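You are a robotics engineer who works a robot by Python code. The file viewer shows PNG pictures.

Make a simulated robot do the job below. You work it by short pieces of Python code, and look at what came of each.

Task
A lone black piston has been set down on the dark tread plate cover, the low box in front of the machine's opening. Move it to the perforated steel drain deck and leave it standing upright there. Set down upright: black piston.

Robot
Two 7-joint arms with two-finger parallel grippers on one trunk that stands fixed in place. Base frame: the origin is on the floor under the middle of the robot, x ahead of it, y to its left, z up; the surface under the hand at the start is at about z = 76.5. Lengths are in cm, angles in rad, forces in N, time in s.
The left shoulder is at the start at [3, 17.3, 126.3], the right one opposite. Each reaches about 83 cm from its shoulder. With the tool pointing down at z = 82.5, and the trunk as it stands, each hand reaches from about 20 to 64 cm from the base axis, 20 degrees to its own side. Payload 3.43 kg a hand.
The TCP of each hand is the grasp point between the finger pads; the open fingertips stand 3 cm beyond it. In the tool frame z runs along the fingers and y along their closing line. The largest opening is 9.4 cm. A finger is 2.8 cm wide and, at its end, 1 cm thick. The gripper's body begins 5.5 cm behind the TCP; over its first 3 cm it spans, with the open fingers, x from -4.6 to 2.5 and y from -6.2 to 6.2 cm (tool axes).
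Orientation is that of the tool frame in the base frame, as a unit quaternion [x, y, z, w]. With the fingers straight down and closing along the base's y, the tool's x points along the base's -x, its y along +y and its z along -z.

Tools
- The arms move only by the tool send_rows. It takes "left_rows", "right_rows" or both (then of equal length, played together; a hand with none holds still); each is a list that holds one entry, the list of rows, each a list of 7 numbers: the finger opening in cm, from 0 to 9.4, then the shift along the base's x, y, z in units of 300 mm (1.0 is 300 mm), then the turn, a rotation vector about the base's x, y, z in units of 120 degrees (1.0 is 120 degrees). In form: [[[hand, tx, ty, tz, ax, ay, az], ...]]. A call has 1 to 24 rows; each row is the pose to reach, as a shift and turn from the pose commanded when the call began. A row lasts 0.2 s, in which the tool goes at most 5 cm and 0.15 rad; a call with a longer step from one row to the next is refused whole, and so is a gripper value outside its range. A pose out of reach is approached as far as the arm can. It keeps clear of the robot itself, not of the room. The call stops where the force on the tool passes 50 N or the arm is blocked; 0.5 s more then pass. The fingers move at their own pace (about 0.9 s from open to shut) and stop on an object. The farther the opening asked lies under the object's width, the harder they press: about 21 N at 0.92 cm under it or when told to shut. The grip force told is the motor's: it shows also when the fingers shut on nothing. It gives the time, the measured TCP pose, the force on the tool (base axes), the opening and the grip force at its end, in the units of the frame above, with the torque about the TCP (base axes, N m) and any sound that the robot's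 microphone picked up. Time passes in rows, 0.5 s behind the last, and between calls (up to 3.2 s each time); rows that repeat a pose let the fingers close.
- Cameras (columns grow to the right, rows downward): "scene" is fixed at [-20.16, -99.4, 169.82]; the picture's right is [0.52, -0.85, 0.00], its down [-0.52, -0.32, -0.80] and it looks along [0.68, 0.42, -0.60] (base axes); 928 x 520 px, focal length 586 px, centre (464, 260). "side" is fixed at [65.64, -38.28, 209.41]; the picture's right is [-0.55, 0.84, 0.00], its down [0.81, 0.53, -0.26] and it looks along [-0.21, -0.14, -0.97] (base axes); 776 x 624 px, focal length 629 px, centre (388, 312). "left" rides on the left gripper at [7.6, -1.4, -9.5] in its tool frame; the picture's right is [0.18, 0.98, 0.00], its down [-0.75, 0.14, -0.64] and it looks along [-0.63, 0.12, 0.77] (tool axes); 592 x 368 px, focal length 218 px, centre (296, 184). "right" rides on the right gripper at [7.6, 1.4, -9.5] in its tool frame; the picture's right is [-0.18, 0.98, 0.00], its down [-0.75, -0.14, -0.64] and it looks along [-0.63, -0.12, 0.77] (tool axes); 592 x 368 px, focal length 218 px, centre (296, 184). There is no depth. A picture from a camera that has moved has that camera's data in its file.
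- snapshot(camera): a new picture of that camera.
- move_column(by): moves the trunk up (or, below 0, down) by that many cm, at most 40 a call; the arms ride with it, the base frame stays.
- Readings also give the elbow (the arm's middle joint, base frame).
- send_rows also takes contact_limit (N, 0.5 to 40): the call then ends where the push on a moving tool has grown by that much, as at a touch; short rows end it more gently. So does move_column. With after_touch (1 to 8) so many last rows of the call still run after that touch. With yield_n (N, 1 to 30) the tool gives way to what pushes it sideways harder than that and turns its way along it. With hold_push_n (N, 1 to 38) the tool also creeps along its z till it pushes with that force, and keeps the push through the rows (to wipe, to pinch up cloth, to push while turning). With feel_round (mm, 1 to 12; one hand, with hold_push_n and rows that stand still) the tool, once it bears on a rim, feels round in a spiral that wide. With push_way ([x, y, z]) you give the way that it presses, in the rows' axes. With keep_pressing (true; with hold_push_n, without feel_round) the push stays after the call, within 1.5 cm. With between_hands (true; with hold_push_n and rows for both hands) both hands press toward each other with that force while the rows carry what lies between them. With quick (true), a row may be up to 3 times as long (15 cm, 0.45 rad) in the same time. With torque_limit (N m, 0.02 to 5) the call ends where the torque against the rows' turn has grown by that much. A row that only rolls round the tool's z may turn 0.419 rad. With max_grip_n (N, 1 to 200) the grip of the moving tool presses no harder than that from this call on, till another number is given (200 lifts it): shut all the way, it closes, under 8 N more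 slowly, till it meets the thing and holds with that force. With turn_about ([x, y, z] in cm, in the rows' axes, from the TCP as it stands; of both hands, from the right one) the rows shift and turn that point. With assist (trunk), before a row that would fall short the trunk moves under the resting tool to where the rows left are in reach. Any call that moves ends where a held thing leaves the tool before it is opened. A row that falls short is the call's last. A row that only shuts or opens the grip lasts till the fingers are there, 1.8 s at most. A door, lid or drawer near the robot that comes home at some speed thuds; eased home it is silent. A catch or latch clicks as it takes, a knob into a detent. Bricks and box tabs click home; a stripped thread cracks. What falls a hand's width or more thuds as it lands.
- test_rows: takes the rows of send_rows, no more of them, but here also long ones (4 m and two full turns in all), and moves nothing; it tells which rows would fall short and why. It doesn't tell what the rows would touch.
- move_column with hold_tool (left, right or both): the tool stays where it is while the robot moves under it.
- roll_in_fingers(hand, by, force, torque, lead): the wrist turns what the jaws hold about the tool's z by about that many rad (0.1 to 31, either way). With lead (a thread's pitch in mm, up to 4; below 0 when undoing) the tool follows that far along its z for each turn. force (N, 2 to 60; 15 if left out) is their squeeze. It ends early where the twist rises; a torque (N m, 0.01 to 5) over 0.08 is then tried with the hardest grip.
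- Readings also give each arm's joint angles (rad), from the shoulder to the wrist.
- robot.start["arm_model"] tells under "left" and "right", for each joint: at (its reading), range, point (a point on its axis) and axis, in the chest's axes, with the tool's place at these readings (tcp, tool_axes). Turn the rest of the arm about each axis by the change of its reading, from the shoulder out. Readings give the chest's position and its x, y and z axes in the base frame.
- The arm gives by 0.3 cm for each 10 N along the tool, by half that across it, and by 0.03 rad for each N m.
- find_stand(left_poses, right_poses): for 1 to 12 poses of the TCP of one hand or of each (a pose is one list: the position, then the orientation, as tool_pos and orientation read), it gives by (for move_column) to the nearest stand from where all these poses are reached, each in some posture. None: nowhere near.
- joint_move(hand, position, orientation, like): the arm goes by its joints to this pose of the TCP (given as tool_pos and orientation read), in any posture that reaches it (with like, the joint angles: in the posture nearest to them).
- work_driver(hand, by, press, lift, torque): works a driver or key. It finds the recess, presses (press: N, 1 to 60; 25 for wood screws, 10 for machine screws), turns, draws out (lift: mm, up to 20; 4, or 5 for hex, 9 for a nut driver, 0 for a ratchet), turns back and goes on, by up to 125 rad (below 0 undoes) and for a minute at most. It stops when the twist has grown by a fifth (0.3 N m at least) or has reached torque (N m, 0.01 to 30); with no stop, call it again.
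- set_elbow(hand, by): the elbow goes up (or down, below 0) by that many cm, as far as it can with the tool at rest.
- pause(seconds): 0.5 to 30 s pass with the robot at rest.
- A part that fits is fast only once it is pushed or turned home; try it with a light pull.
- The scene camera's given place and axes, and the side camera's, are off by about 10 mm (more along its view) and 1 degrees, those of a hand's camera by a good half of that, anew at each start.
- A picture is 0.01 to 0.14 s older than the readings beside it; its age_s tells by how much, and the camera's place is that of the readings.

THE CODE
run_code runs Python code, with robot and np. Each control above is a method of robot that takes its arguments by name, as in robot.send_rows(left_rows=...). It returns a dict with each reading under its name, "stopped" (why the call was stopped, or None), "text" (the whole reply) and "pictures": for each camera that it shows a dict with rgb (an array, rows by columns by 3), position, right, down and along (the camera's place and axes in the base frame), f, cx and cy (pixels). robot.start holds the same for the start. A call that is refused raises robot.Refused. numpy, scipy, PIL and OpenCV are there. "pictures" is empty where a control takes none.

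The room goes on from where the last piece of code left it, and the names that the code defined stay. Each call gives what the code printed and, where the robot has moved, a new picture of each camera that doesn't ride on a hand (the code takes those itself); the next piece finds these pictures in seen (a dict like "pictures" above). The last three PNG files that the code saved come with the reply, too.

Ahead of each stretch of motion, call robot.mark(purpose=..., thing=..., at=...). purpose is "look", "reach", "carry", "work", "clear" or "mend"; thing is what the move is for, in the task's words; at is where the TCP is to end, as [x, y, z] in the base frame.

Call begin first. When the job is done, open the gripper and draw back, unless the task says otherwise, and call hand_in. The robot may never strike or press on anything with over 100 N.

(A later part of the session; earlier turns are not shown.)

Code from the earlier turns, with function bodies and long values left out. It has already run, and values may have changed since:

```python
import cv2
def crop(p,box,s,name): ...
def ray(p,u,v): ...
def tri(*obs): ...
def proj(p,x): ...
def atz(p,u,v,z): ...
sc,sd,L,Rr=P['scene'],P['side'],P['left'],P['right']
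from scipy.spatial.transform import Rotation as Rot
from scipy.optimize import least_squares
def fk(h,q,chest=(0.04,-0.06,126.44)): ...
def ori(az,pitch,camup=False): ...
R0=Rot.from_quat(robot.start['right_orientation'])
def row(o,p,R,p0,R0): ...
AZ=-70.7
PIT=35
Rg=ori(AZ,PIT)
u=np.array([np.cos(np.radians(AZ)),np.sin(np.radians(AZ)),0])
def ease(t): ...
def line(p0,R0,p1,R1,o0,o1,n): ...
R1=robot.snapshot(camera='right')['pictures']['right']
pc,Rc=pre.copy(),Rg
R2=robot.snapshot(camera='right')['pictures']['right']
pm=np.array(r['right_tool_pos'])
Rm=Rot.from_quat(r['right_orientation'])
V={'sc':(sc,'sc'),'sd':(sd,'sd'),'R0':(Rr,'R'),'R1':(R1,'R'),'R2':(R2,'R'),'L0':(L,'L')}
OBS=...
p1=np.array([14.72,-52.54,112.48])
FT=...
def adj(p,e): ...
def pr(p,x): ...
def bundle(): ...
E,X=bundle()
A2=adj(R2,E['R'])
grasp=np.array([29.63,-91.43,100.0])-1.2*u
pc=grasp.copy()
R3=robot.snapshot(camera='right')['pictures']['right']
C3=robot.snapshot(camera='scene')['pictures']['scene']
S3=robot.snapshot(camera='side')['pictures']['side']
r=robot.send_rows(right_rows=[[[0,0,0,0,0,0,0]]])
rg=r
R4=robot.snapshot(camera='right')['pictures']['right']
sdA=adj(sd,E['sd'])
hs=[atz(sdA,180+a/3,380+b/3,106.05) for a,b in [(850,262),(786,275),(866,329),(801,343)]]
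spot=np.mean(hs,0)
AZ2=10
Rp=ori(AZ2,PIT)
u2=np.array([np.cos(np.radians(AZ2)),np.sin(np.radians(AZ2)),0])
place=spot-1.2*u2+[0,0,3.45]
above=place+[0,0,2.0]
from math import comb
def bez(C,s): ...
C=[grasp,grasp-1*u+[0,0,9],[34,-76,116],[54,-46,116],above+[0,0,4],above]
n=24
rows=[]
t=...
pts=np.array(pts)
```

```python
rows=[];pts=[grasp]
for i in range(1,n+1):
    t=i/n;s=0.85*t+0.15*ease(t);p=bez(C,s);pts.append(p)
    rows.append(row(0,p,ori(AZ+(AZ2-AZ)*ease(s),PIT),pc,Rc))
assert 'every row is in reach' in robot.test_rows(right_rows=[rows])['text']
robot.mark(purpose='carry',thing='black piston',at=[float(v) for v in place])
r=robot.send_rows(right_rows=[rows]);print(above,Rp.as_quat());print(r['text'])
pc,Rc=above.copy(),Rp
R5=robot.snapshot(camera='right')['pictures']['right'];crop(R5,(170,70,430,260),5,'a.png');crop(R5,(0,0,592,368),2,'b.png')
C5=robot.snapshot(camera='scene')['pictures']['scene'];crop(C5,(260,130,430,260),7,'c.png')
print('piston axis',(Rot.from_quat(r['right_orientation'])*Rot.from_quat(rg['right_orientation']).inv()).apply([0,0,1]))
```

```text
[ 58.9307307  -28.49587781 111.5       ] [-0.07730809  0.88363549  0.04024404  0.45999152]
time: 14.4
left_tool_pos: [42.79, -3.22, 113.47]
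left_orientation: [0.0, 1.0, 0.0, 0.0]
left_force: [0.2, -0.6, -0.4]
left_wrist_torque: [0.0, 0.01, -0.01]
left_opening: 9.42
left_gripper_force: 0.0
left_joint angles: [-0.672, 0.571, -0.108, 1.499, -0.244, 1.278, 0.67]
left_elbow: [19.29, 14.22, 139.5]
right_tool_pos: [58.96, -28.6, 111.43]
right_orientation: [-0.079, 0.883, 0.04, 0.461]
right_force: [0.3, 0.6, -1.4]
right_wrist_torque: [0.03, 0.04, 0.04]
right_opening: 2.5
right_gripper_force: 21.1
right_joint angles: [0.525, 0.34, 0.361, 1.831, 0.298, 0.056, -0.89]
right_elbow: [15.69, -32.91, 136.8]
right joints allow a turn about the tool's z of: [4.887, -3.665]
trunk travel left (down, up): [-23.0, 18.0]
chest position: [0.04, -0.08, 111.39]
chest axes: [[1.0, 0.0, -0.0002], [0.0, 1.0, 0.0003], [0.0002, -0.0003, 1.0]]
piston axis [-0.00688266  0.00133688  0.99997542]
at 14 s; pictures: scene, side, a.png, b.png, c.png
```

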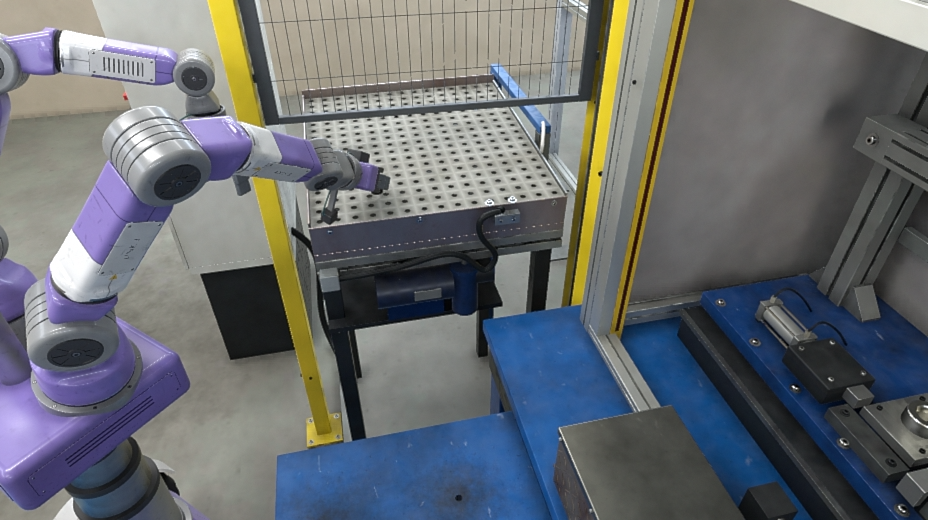

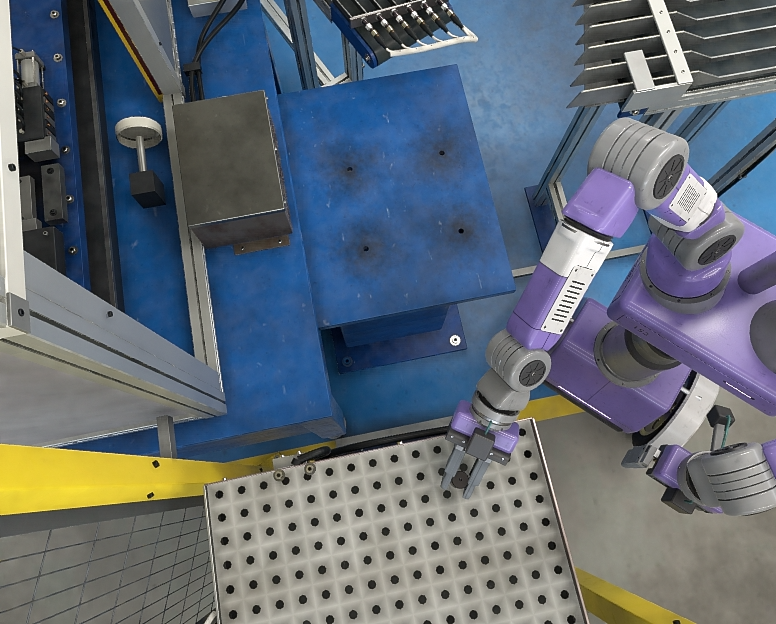

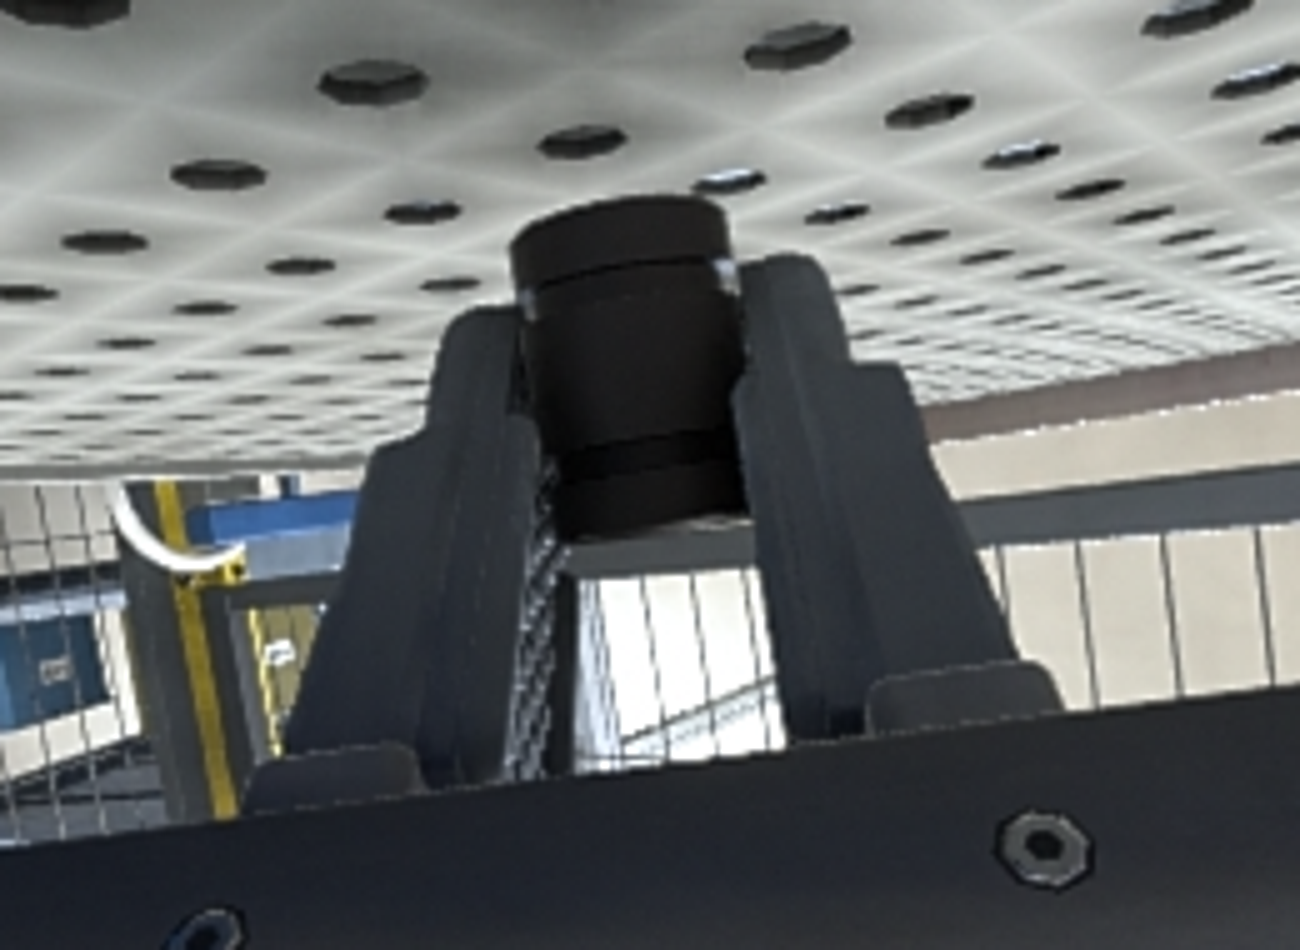

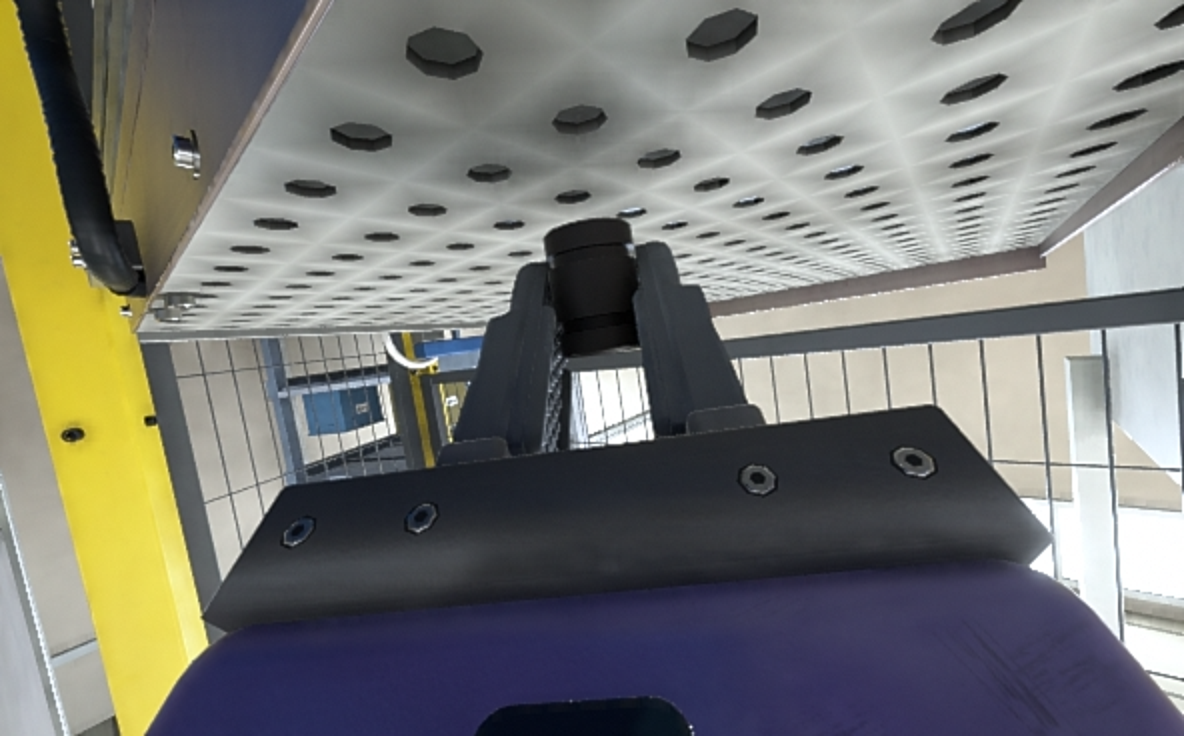

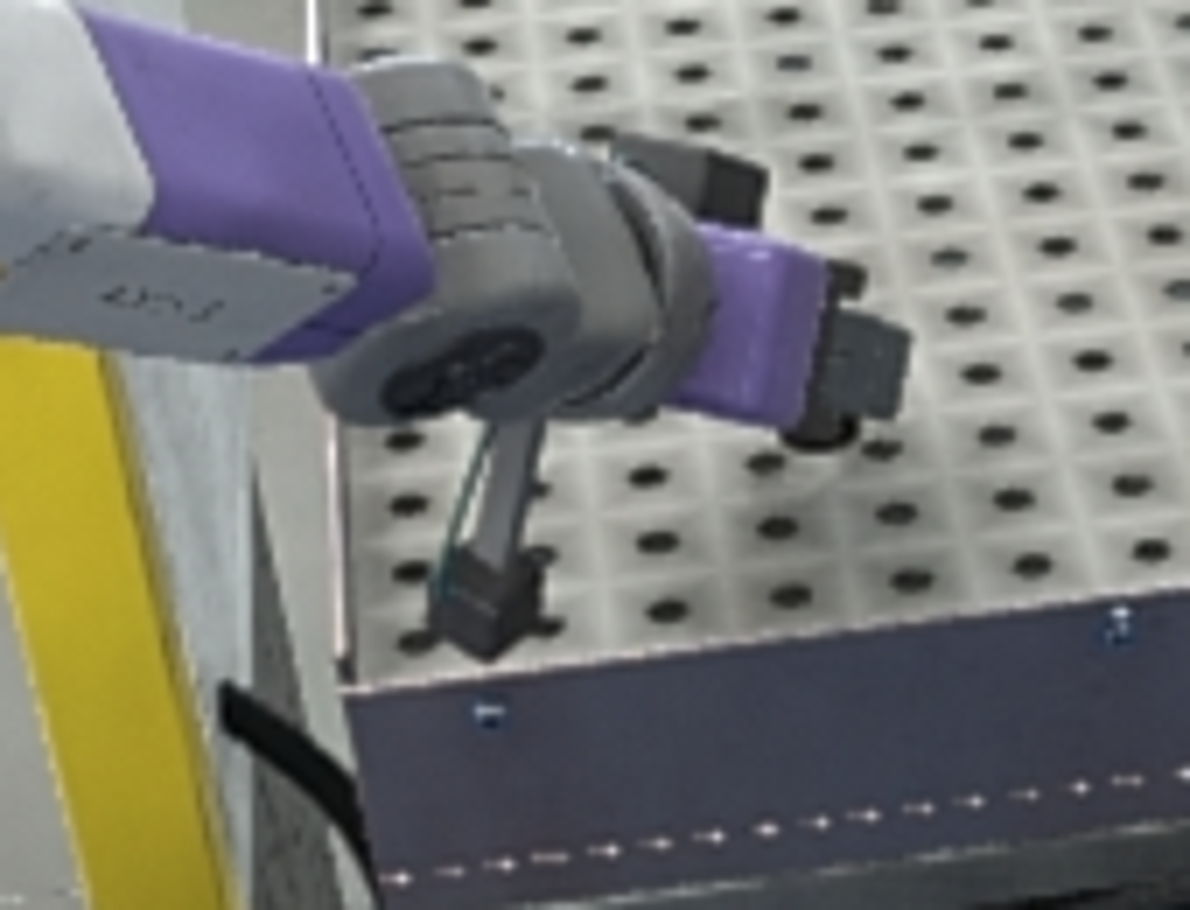

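```python
A5=adj(R5,E['R'])
px=[(580/2,120/2),(170+373/5,70+82/5),(170+582/5,70+142/5),(170+797/5,70+46/5)]
for z in (105.6,105.8,106.0,106.2):
    H=np.array([atz(A5,a,b,z) for a,b in px]);print(z,H.mean(0).round(2),np.linalg.norm(H-np.roll(H,1,0),axis=1).round(2))
off=Rot.from_quat(rg['right_orientation']).inv().apply(np.array([29.63,-91.43,96.55])-rg['right_tool_pos']);print(off);off[1]=0
base=np.array(r['right_tool_pos'])+Rot.from_quat(r['right_orientation']).apply(off);print(base,(pr(A5,base)-[170,70])*5)
```

```text
105.6 [ 62.16 -28.04 105.6 ] [4.49 3.99 4.6  4.19]
105.8 [ 61.61 -28.1  105.8 ] [4.33 3.85 4.43 4.03]
106.0 [ 61.07 -28.15 106.  ] [4.17 3.71 4.27 3.88]
106.2 [ 60.53 -28.2  106.2 ] [4.01 3.56 4.11 3.74]
[ 2.14813412 -0.18892659  2.95540633]
[ 60.13895139 -28.39644619 107.97782008] [598.80384399 208.19571396]
at 14 s; pictures: none, as the robot has not moved
```

```python
scA=adj(sc,E['sc'])
G5={(3,0):(222,26.5),(4,0):(180.5,68),(5,0):(155,94),(6,0):(138,112),(7,0):(125,124.7),(8,0):(115.5,134.3),
(2,1):(361,17),(3,1):(290,60),(4,1):(170+373/5,70+82/5),(5,1):(170+218/5,70+174/5),(6,1):(170+104/5,70+242/5),(7,1):(170+20/5,70+293/5),
(2,2):(391.5,51.5),(3,2):(170+797/5,70+46/5),(4,2):(170+582/5,70+142/5),(5,2):(170+423/5,70+212/5),(6,2):(170+300/5,70+266/5),(7,2):(170+204/5,70+308/5),
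(2,3):(409.5,72),(3,3):(170+929/5,70+111/5),(4,3):(170+729/5,70+181/5),(6,3):(170+450/5,70+285/5),(7,3):(170+350/5,70+320/5),
(2,4):(421.5,86),(3,4):(170+1021/5,70+155/5),(4,4):(170+837/5,70+213/5),(3,5):(170+1090/5,70+189/5),(4,5):(170+920/5,70+237/5),(3,6):(170+1143/5,70+215/5),(4,6):(170+985/5,70+257/5)}
def gp(x,i,j): return x[:3]+Rot.from_rotvec(x[3:6]).apply(np.array([.7071,-.7071,0])*3.54*(i-3.5)+np.array([.7071,.7071,0])*x[6]*(j-1.5))
s=least_squares(lambda x:np.concatenate([pr(A5,gp(x,*k))-v for k,v in G5.items()]),[60.1,-28.3,106,0,0,0,3.54])
print(s.x[:3].round(2),np.degrees(s.x[3:6]).round(2),s.x[6],np.abs(s.fun).max(),'normal',Rot.from_rotvec(s.x[3:6]).apply([0,0,1]))
gx=s.x
# cross-check with fixed cameras
def blob(p,uv,w):
    g=p['rgb'].astype(float).mean(2);a,b=uv
    for _ in range(3):
        i,j=int(a),int(b);W=g[j-w[1]:j+w[1]+1,i-w[0]:i+w[0]+1];m=np.clip((np.median(W)+W.min())/2+10-W,0,None)
        yy,xx=np.mgrid[j-w[1]:j+w[1]+1,i-w[0]:i+w[0]+1];a,b=(m*xx).sum()/m.sum()+.5,(m*yy).sum()/m.sum()+.5
    return a,b
for i in (3,8):
  for j in range(7):
    x=gp(gx,i,j);print(i,j,x.round(2),tri((scA,*blob(sc,pr(scA,x),(6,3))),(sdA,*blob(sd,pr(sdA,x),(7,7)))))
crop(R5,(190,0,400,110),6,'a.png')
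```

```text
[ 60.17 -28.26 106.31] [ 2.11 -2.48 -0.15] 3.5330726202261546 0.4542310135360026 normal [-0.04336272 -0.03672985  0.99838399]
3 0 [ 55.17 -30.74 106.  ] (array([ 55.12, -30.78, 105.96]), [0.0, 0.0])
3 1 [ 57.67 -28.25 106.2 ] (array([ 57.63, -28.29, 106.16]), [0.01, 0.01])
3 2 [ 60.17 -25.76 106.4 ] (array([ 60.13, -25.79, 106.37]), [0.03, 0.03])
3 3 [ 62.67 -23.28 106.6 ] (array([ 62.63, -23.26, 106.52]), [0.02, 0.02])
3 4 [ 65.17 -20.79 106.8 ] (array([ 65.11, -20.79, 106.74]), [0.05, 0.05])
3 5 [ 67.67 -18.3  107.  ] (array([ 67.62, -18.24, 106.89]), [0.03, 0.03])
3 6 [ 70.17 -15.81 107.2 ] (array([ 70.11, -15.72, 107.03]), [0.01, 0.01])
8 0 [ 67.65 -43.29 106.08] (array([ 67.69, -43.31, 106.13]), [0.0, 0.0])
8 1 [ 70.15 -40.8  106.28] (array([ 70.19, -40.8 , 106.27]), [0.0, 0.0])
8 2 [ 72.66 -38.31 106.48] (array([ 72.69, -38.29, 106.44]), [0.0, 0.0])
8 3 [ 75.16 -35.82 106.68] (array([ 75.19, -35.78, 106.65]), [0.0, 0.0])
8 4 [ 77.66 -33.34 106.88] (array([ 77.7 , -33.29, 106.83]), [0.02, 0.02])
8 5 [ 80.16 -30.85 107.08] (array([ 80.21, -30.78, 107.01]), [0.02, 0.02])
8 6 [ 82.66 -28.36 107.28] (array([ 82.69, -28.27, 107.23]), [0.0, 0.0])
at 14 s; pictures: a.png
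```

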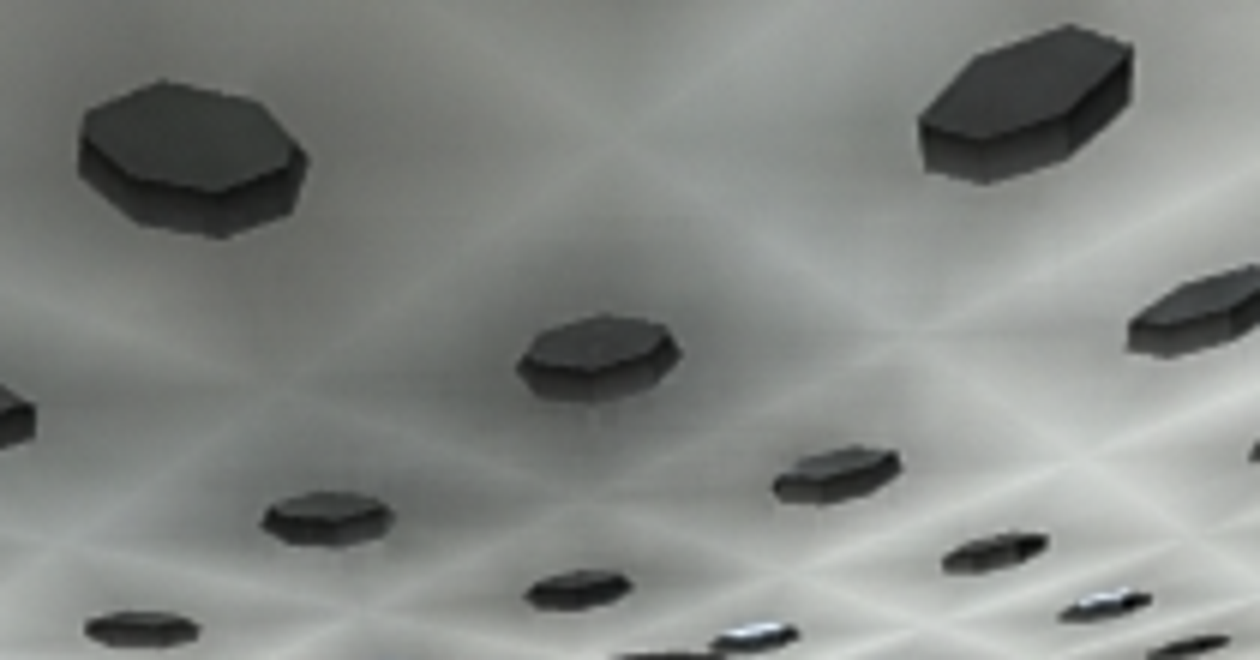

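```python
rv=np.array([0.038,-0.032,0]);lever=base-np.array(r['right_tool_pos'])
rows=[]
for f,dz in [(.3,.35),(.65,.75),(.9,1.1),(1,1.3),(1,1.42),(1,1.52),(1,1.6),(1,1.68),(1,1.76),(1,1.84),(1,1.92),(1,2.0),(1,2.08)]:
    dR=Rot.from_rotvec(rv*f);p=pc+lever-dR.apply(lever)+[0.02*f,0.13*f,-dz]
    rows.append(row(0,p,dR*Rc,pc,Rc))
robot.mark(purpose='carry',thing='black piston',at=[float(p[0]),float(p[1]),109.8])
r=robot.send_rows(right_rows=[rows],contact_limit=3);print(r['text'])
print('axis',(Rot.from_quat(r['right_orientation'])*Rot.from_quat(rg['right_orientation']).inv()).apply([0,0,1]),'base',np.array(r['right_tool_pos'])+Rot.from_quat(r['right_orientation']).apply(off))
R6=robot.snapshot(camera='right')['pictures']['right'];crop(R6,(170,70,430,260),5,'a.png')
```

```text
time: 17.4
left_tool_pos: [42.76, -3.19, 113.48]
left_orientation: [0.0, 1.0, 0.0, 0.0]
left_force: [0.2, -0.6, -0.4]
left_wrist_torque: [-0.03, 0.02, 0.02]
left_opening: 9.42
left_gripper_force: 0.1
left_joint angles: [-0.672, 0.571, -0.108, 1.499, -0.244, 1.278, 0.67]
left_elbow: [19.29, 14.22, 139.5]
right_tool_pos: [58.81, -28.49, 109.73]
right_orientation: [-0.07, 0.876, 0.054, 0.475]
right_force: [-1.2, 0.3, -1.0]
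right_wrist_torque: [0.07, 0.02, -0.01]
right_opening: 2.5
right_gripper_force: 21.5
right_joint angles: [0.73, 0.405, 0.583, 1.868, 0.283, -0.026, -0.93]
right_elbow: [15.93, -35.38, 134.8]
right joints allow a turn about the tool's z of: [6.109, -3.84]
trunk travel left (down, up): [-23.0, 18.0]
chest position: [0.01, -0.05, 111.39]
chest axes: [[1.0, 0.0, 0.0001], [0.0, 1.0, 0.0], [-0.0001, 0.0, 1.0]]
stopped in row 13 (right hand): the force on the tool changed by as much as was asked; the commanded pose now lies on the row's line, as far along as the tool got
axis [-0.03515589 -0.0343658   0.9987908 ] base [ 60.08661137 -28.16737187 106.32190944]
at 17 s; pictures: scene, side, a.png
```

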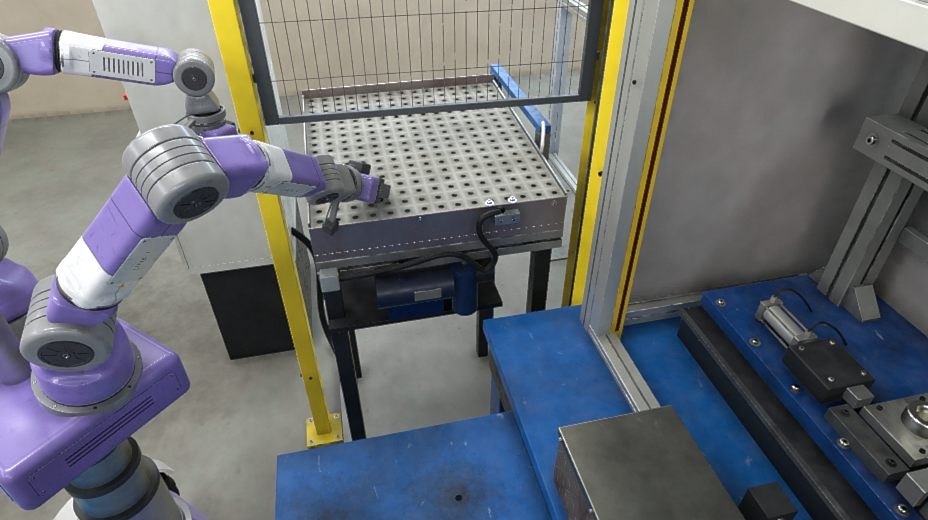

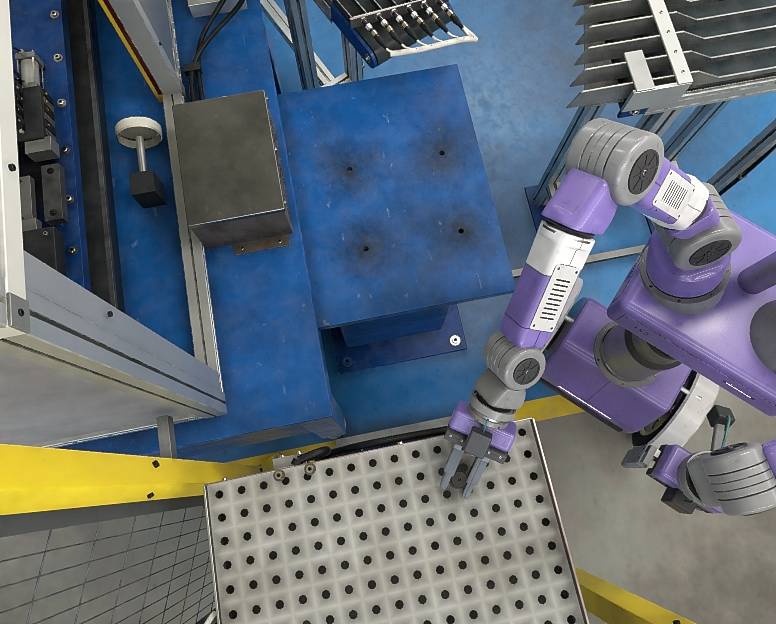

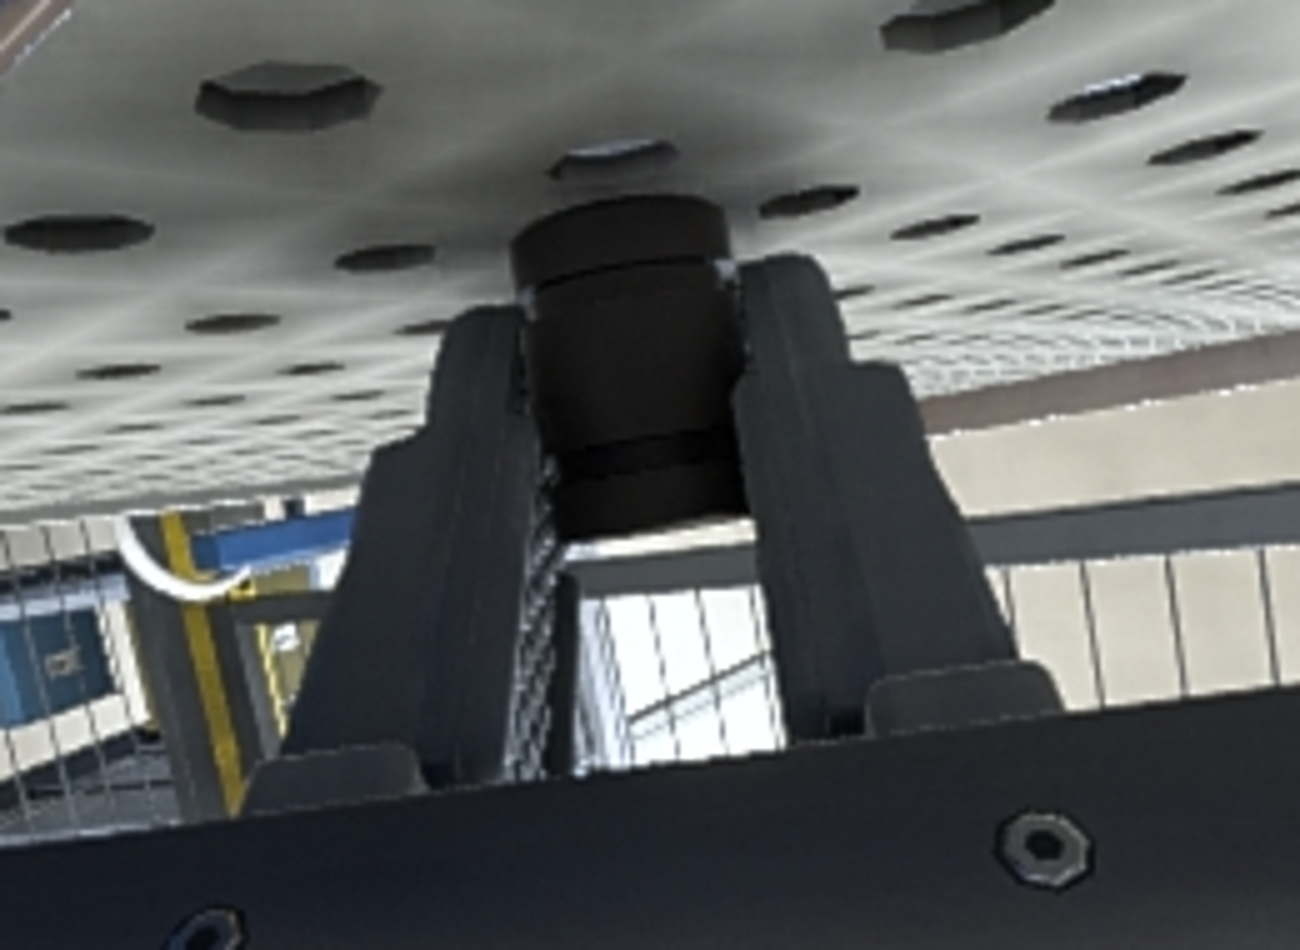

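```python
pn=np.array(r['right_tool_pos']);back=-10*u2+np.array([0,0,9.])
rows=[[5.5,0,0,0,0,0,0]]+[[5.5+2.5*i/7]+list(back*ease(i/7)/30)+[0,0,0] for i in range(1,8)]
assert 'every row is in reach' in robot.test_rows(right_rows=[rows])['text']
robot.mark(purpose='clear',thing='black piston',at=[float(v) for v in pn+back])
r=robot.send_rows(right_rows=[rows]);print(r['text'])
R7=robot.snapshot(camera='right')['pictures']['right'];crop(R7,(0,0,592,368),2,'a.png')
C7=robot.snapshot(camera='scene')['pictures']['scene'];crop(C7,(300,140,440,250),7,'b.png')
S7=robot.snapshot(camera='side')['pictures']['side'];crop(S7,(400,400,550,520),7,'c.png')
```

```text
time: 20.3
left_tool_pos: [42.76, -3.2, 113.48]
left_orientation: [0.0, 1.0, 0.0, 0.0]
left_force: [0.2, 1.2, -0.5]
left_wrist_torque: [0.03, 0.01, -0.02]
left_opening: 9.42
left_gripper_force: 0.1
left_joint angles: [-0.672, 0.571, -0.108, 1.499, -0.244, 1.278, 0.67]
left_elbow: [19.29, 14.22, 139.5]
right_tool_pos: [49.04, -30.28, 118.7]
right_orientation: [-0.07, 0.876, 0.057, 0.474]
right_force: [0.4, 0.5, -0.6]
right_wrist_torque: [0.0, -0.02, -0.03]
right_opening: 8.0
right_gripper_force: 0.0
right_joint angles: [2.229, 0.124, 2.012, 2.054, 0.403, 0.208, -0.97]
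right_elbow: [4.02, -32.09, 140.3]
right joints allow a turn about the tool's z of: [4.014, -3.491]
trunk travel left (down, up): [-23.0, 18.0]
chest position: [0.01, -0.06, 111.39]
chest axes: [[1.0, 0.0, 0.0001], [0.0, 1.0, 0.0001], [-0.0001, -0.0001, 1.0]]
at 20 s; pictures: scene, side, a.png, b.png, c.png
```

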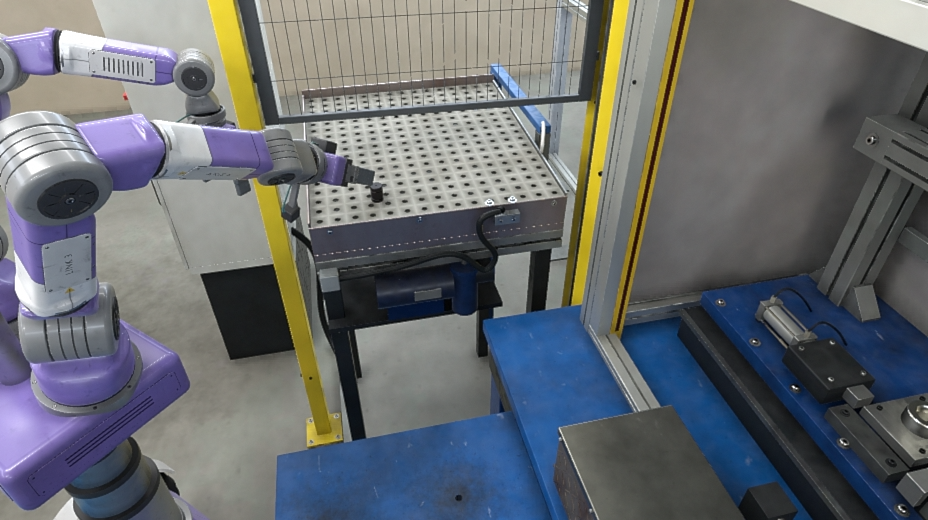

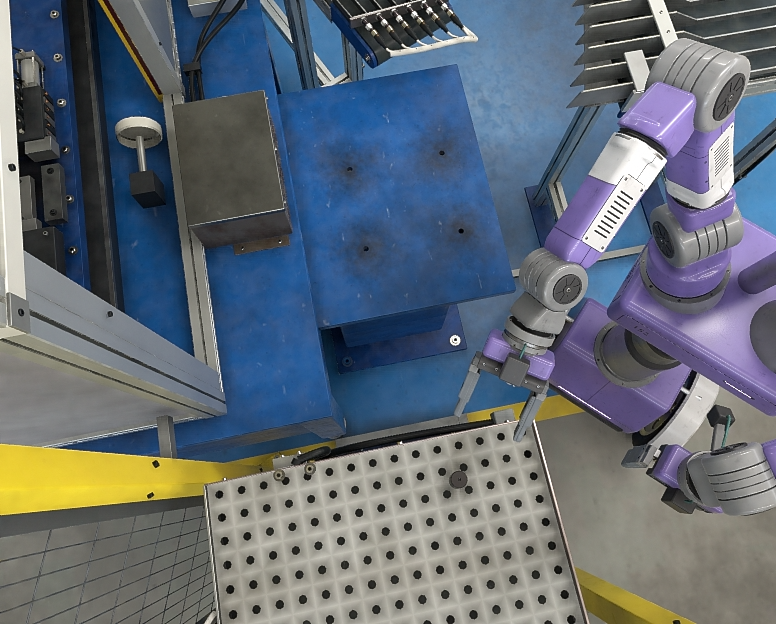

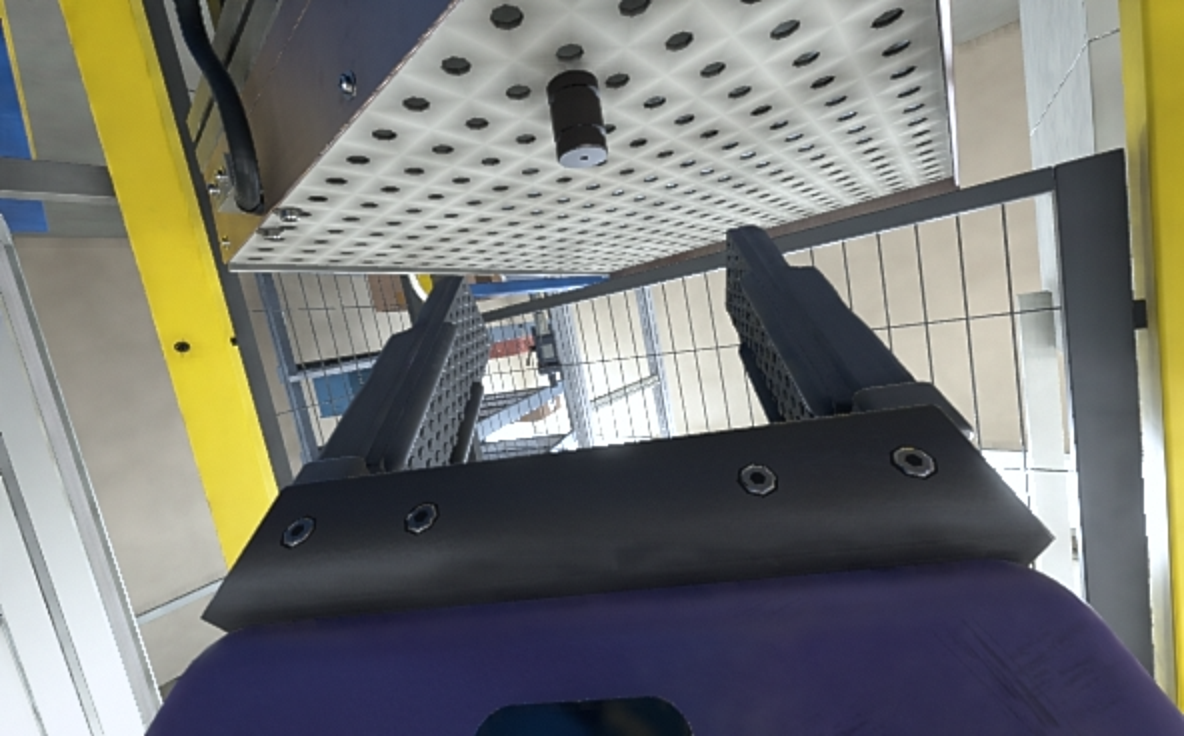

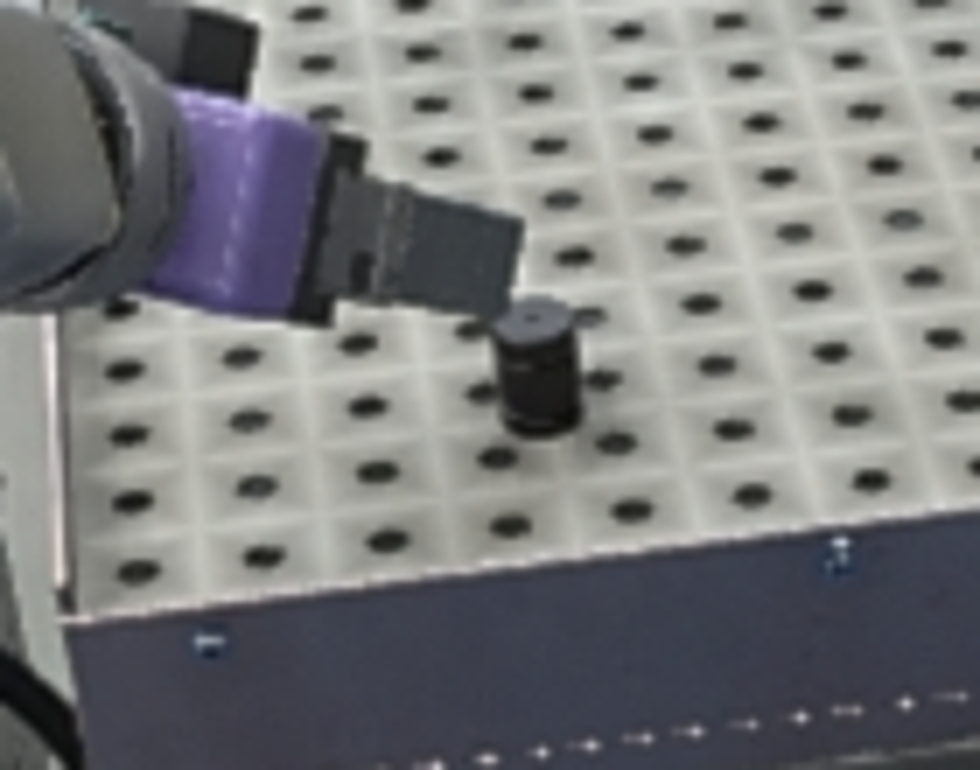

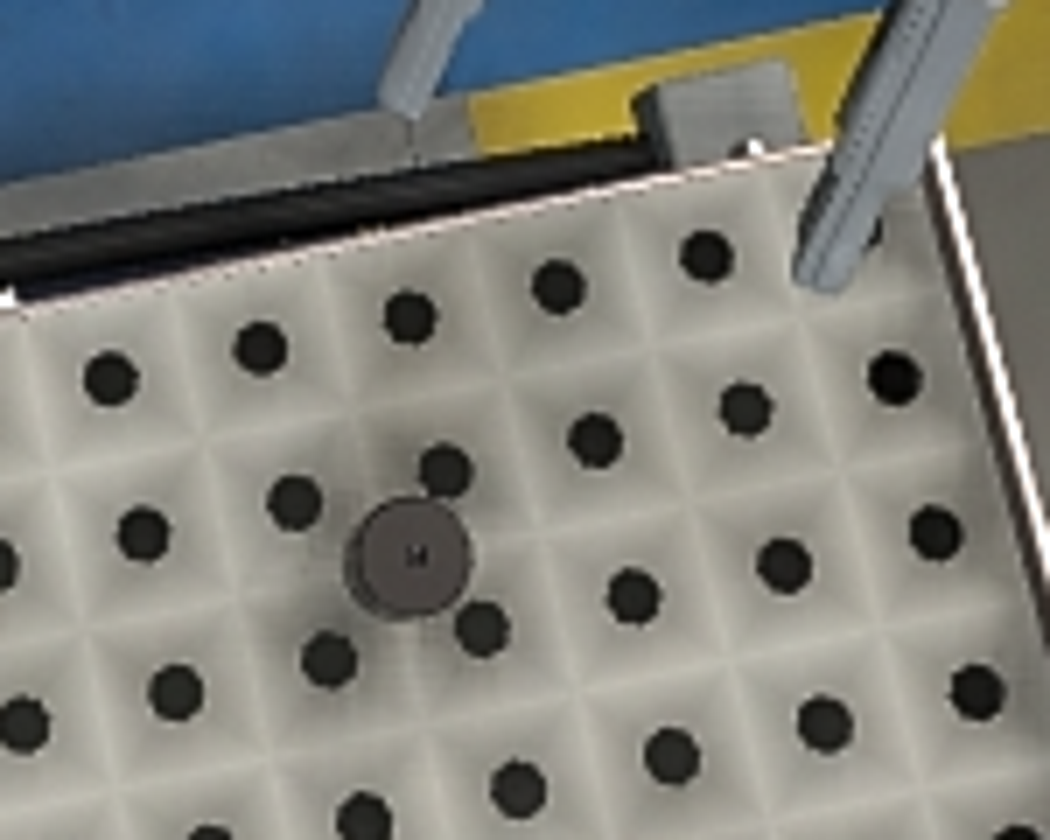

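```python
q=robot.snapshot(camera='right');R8=q['pictures']['right'];print(q['text'][:200])
f=lambda p:p['rgb'][28:92,260:324].astype(np.float32).mean(2)
print(cv2.phaseCorrelate(f(R7),f(R8)))
print('top',tri((scA,300+533/7,140+318/7),(sdA,400+416/7,400+556/7),(adj(R7,E['R']),292,78.5)))
```

```text
taken
((0.0026472571487303753, -0.0068868195374776064), 1.001089951605536)
top (array([ 59.81, -28.23, 109.91]), [0.06, 0.03, 0.05])
at 20 s; pictures: none, as the robot has not moved
```

Request:
hand_in()

```text
Handed in.
```

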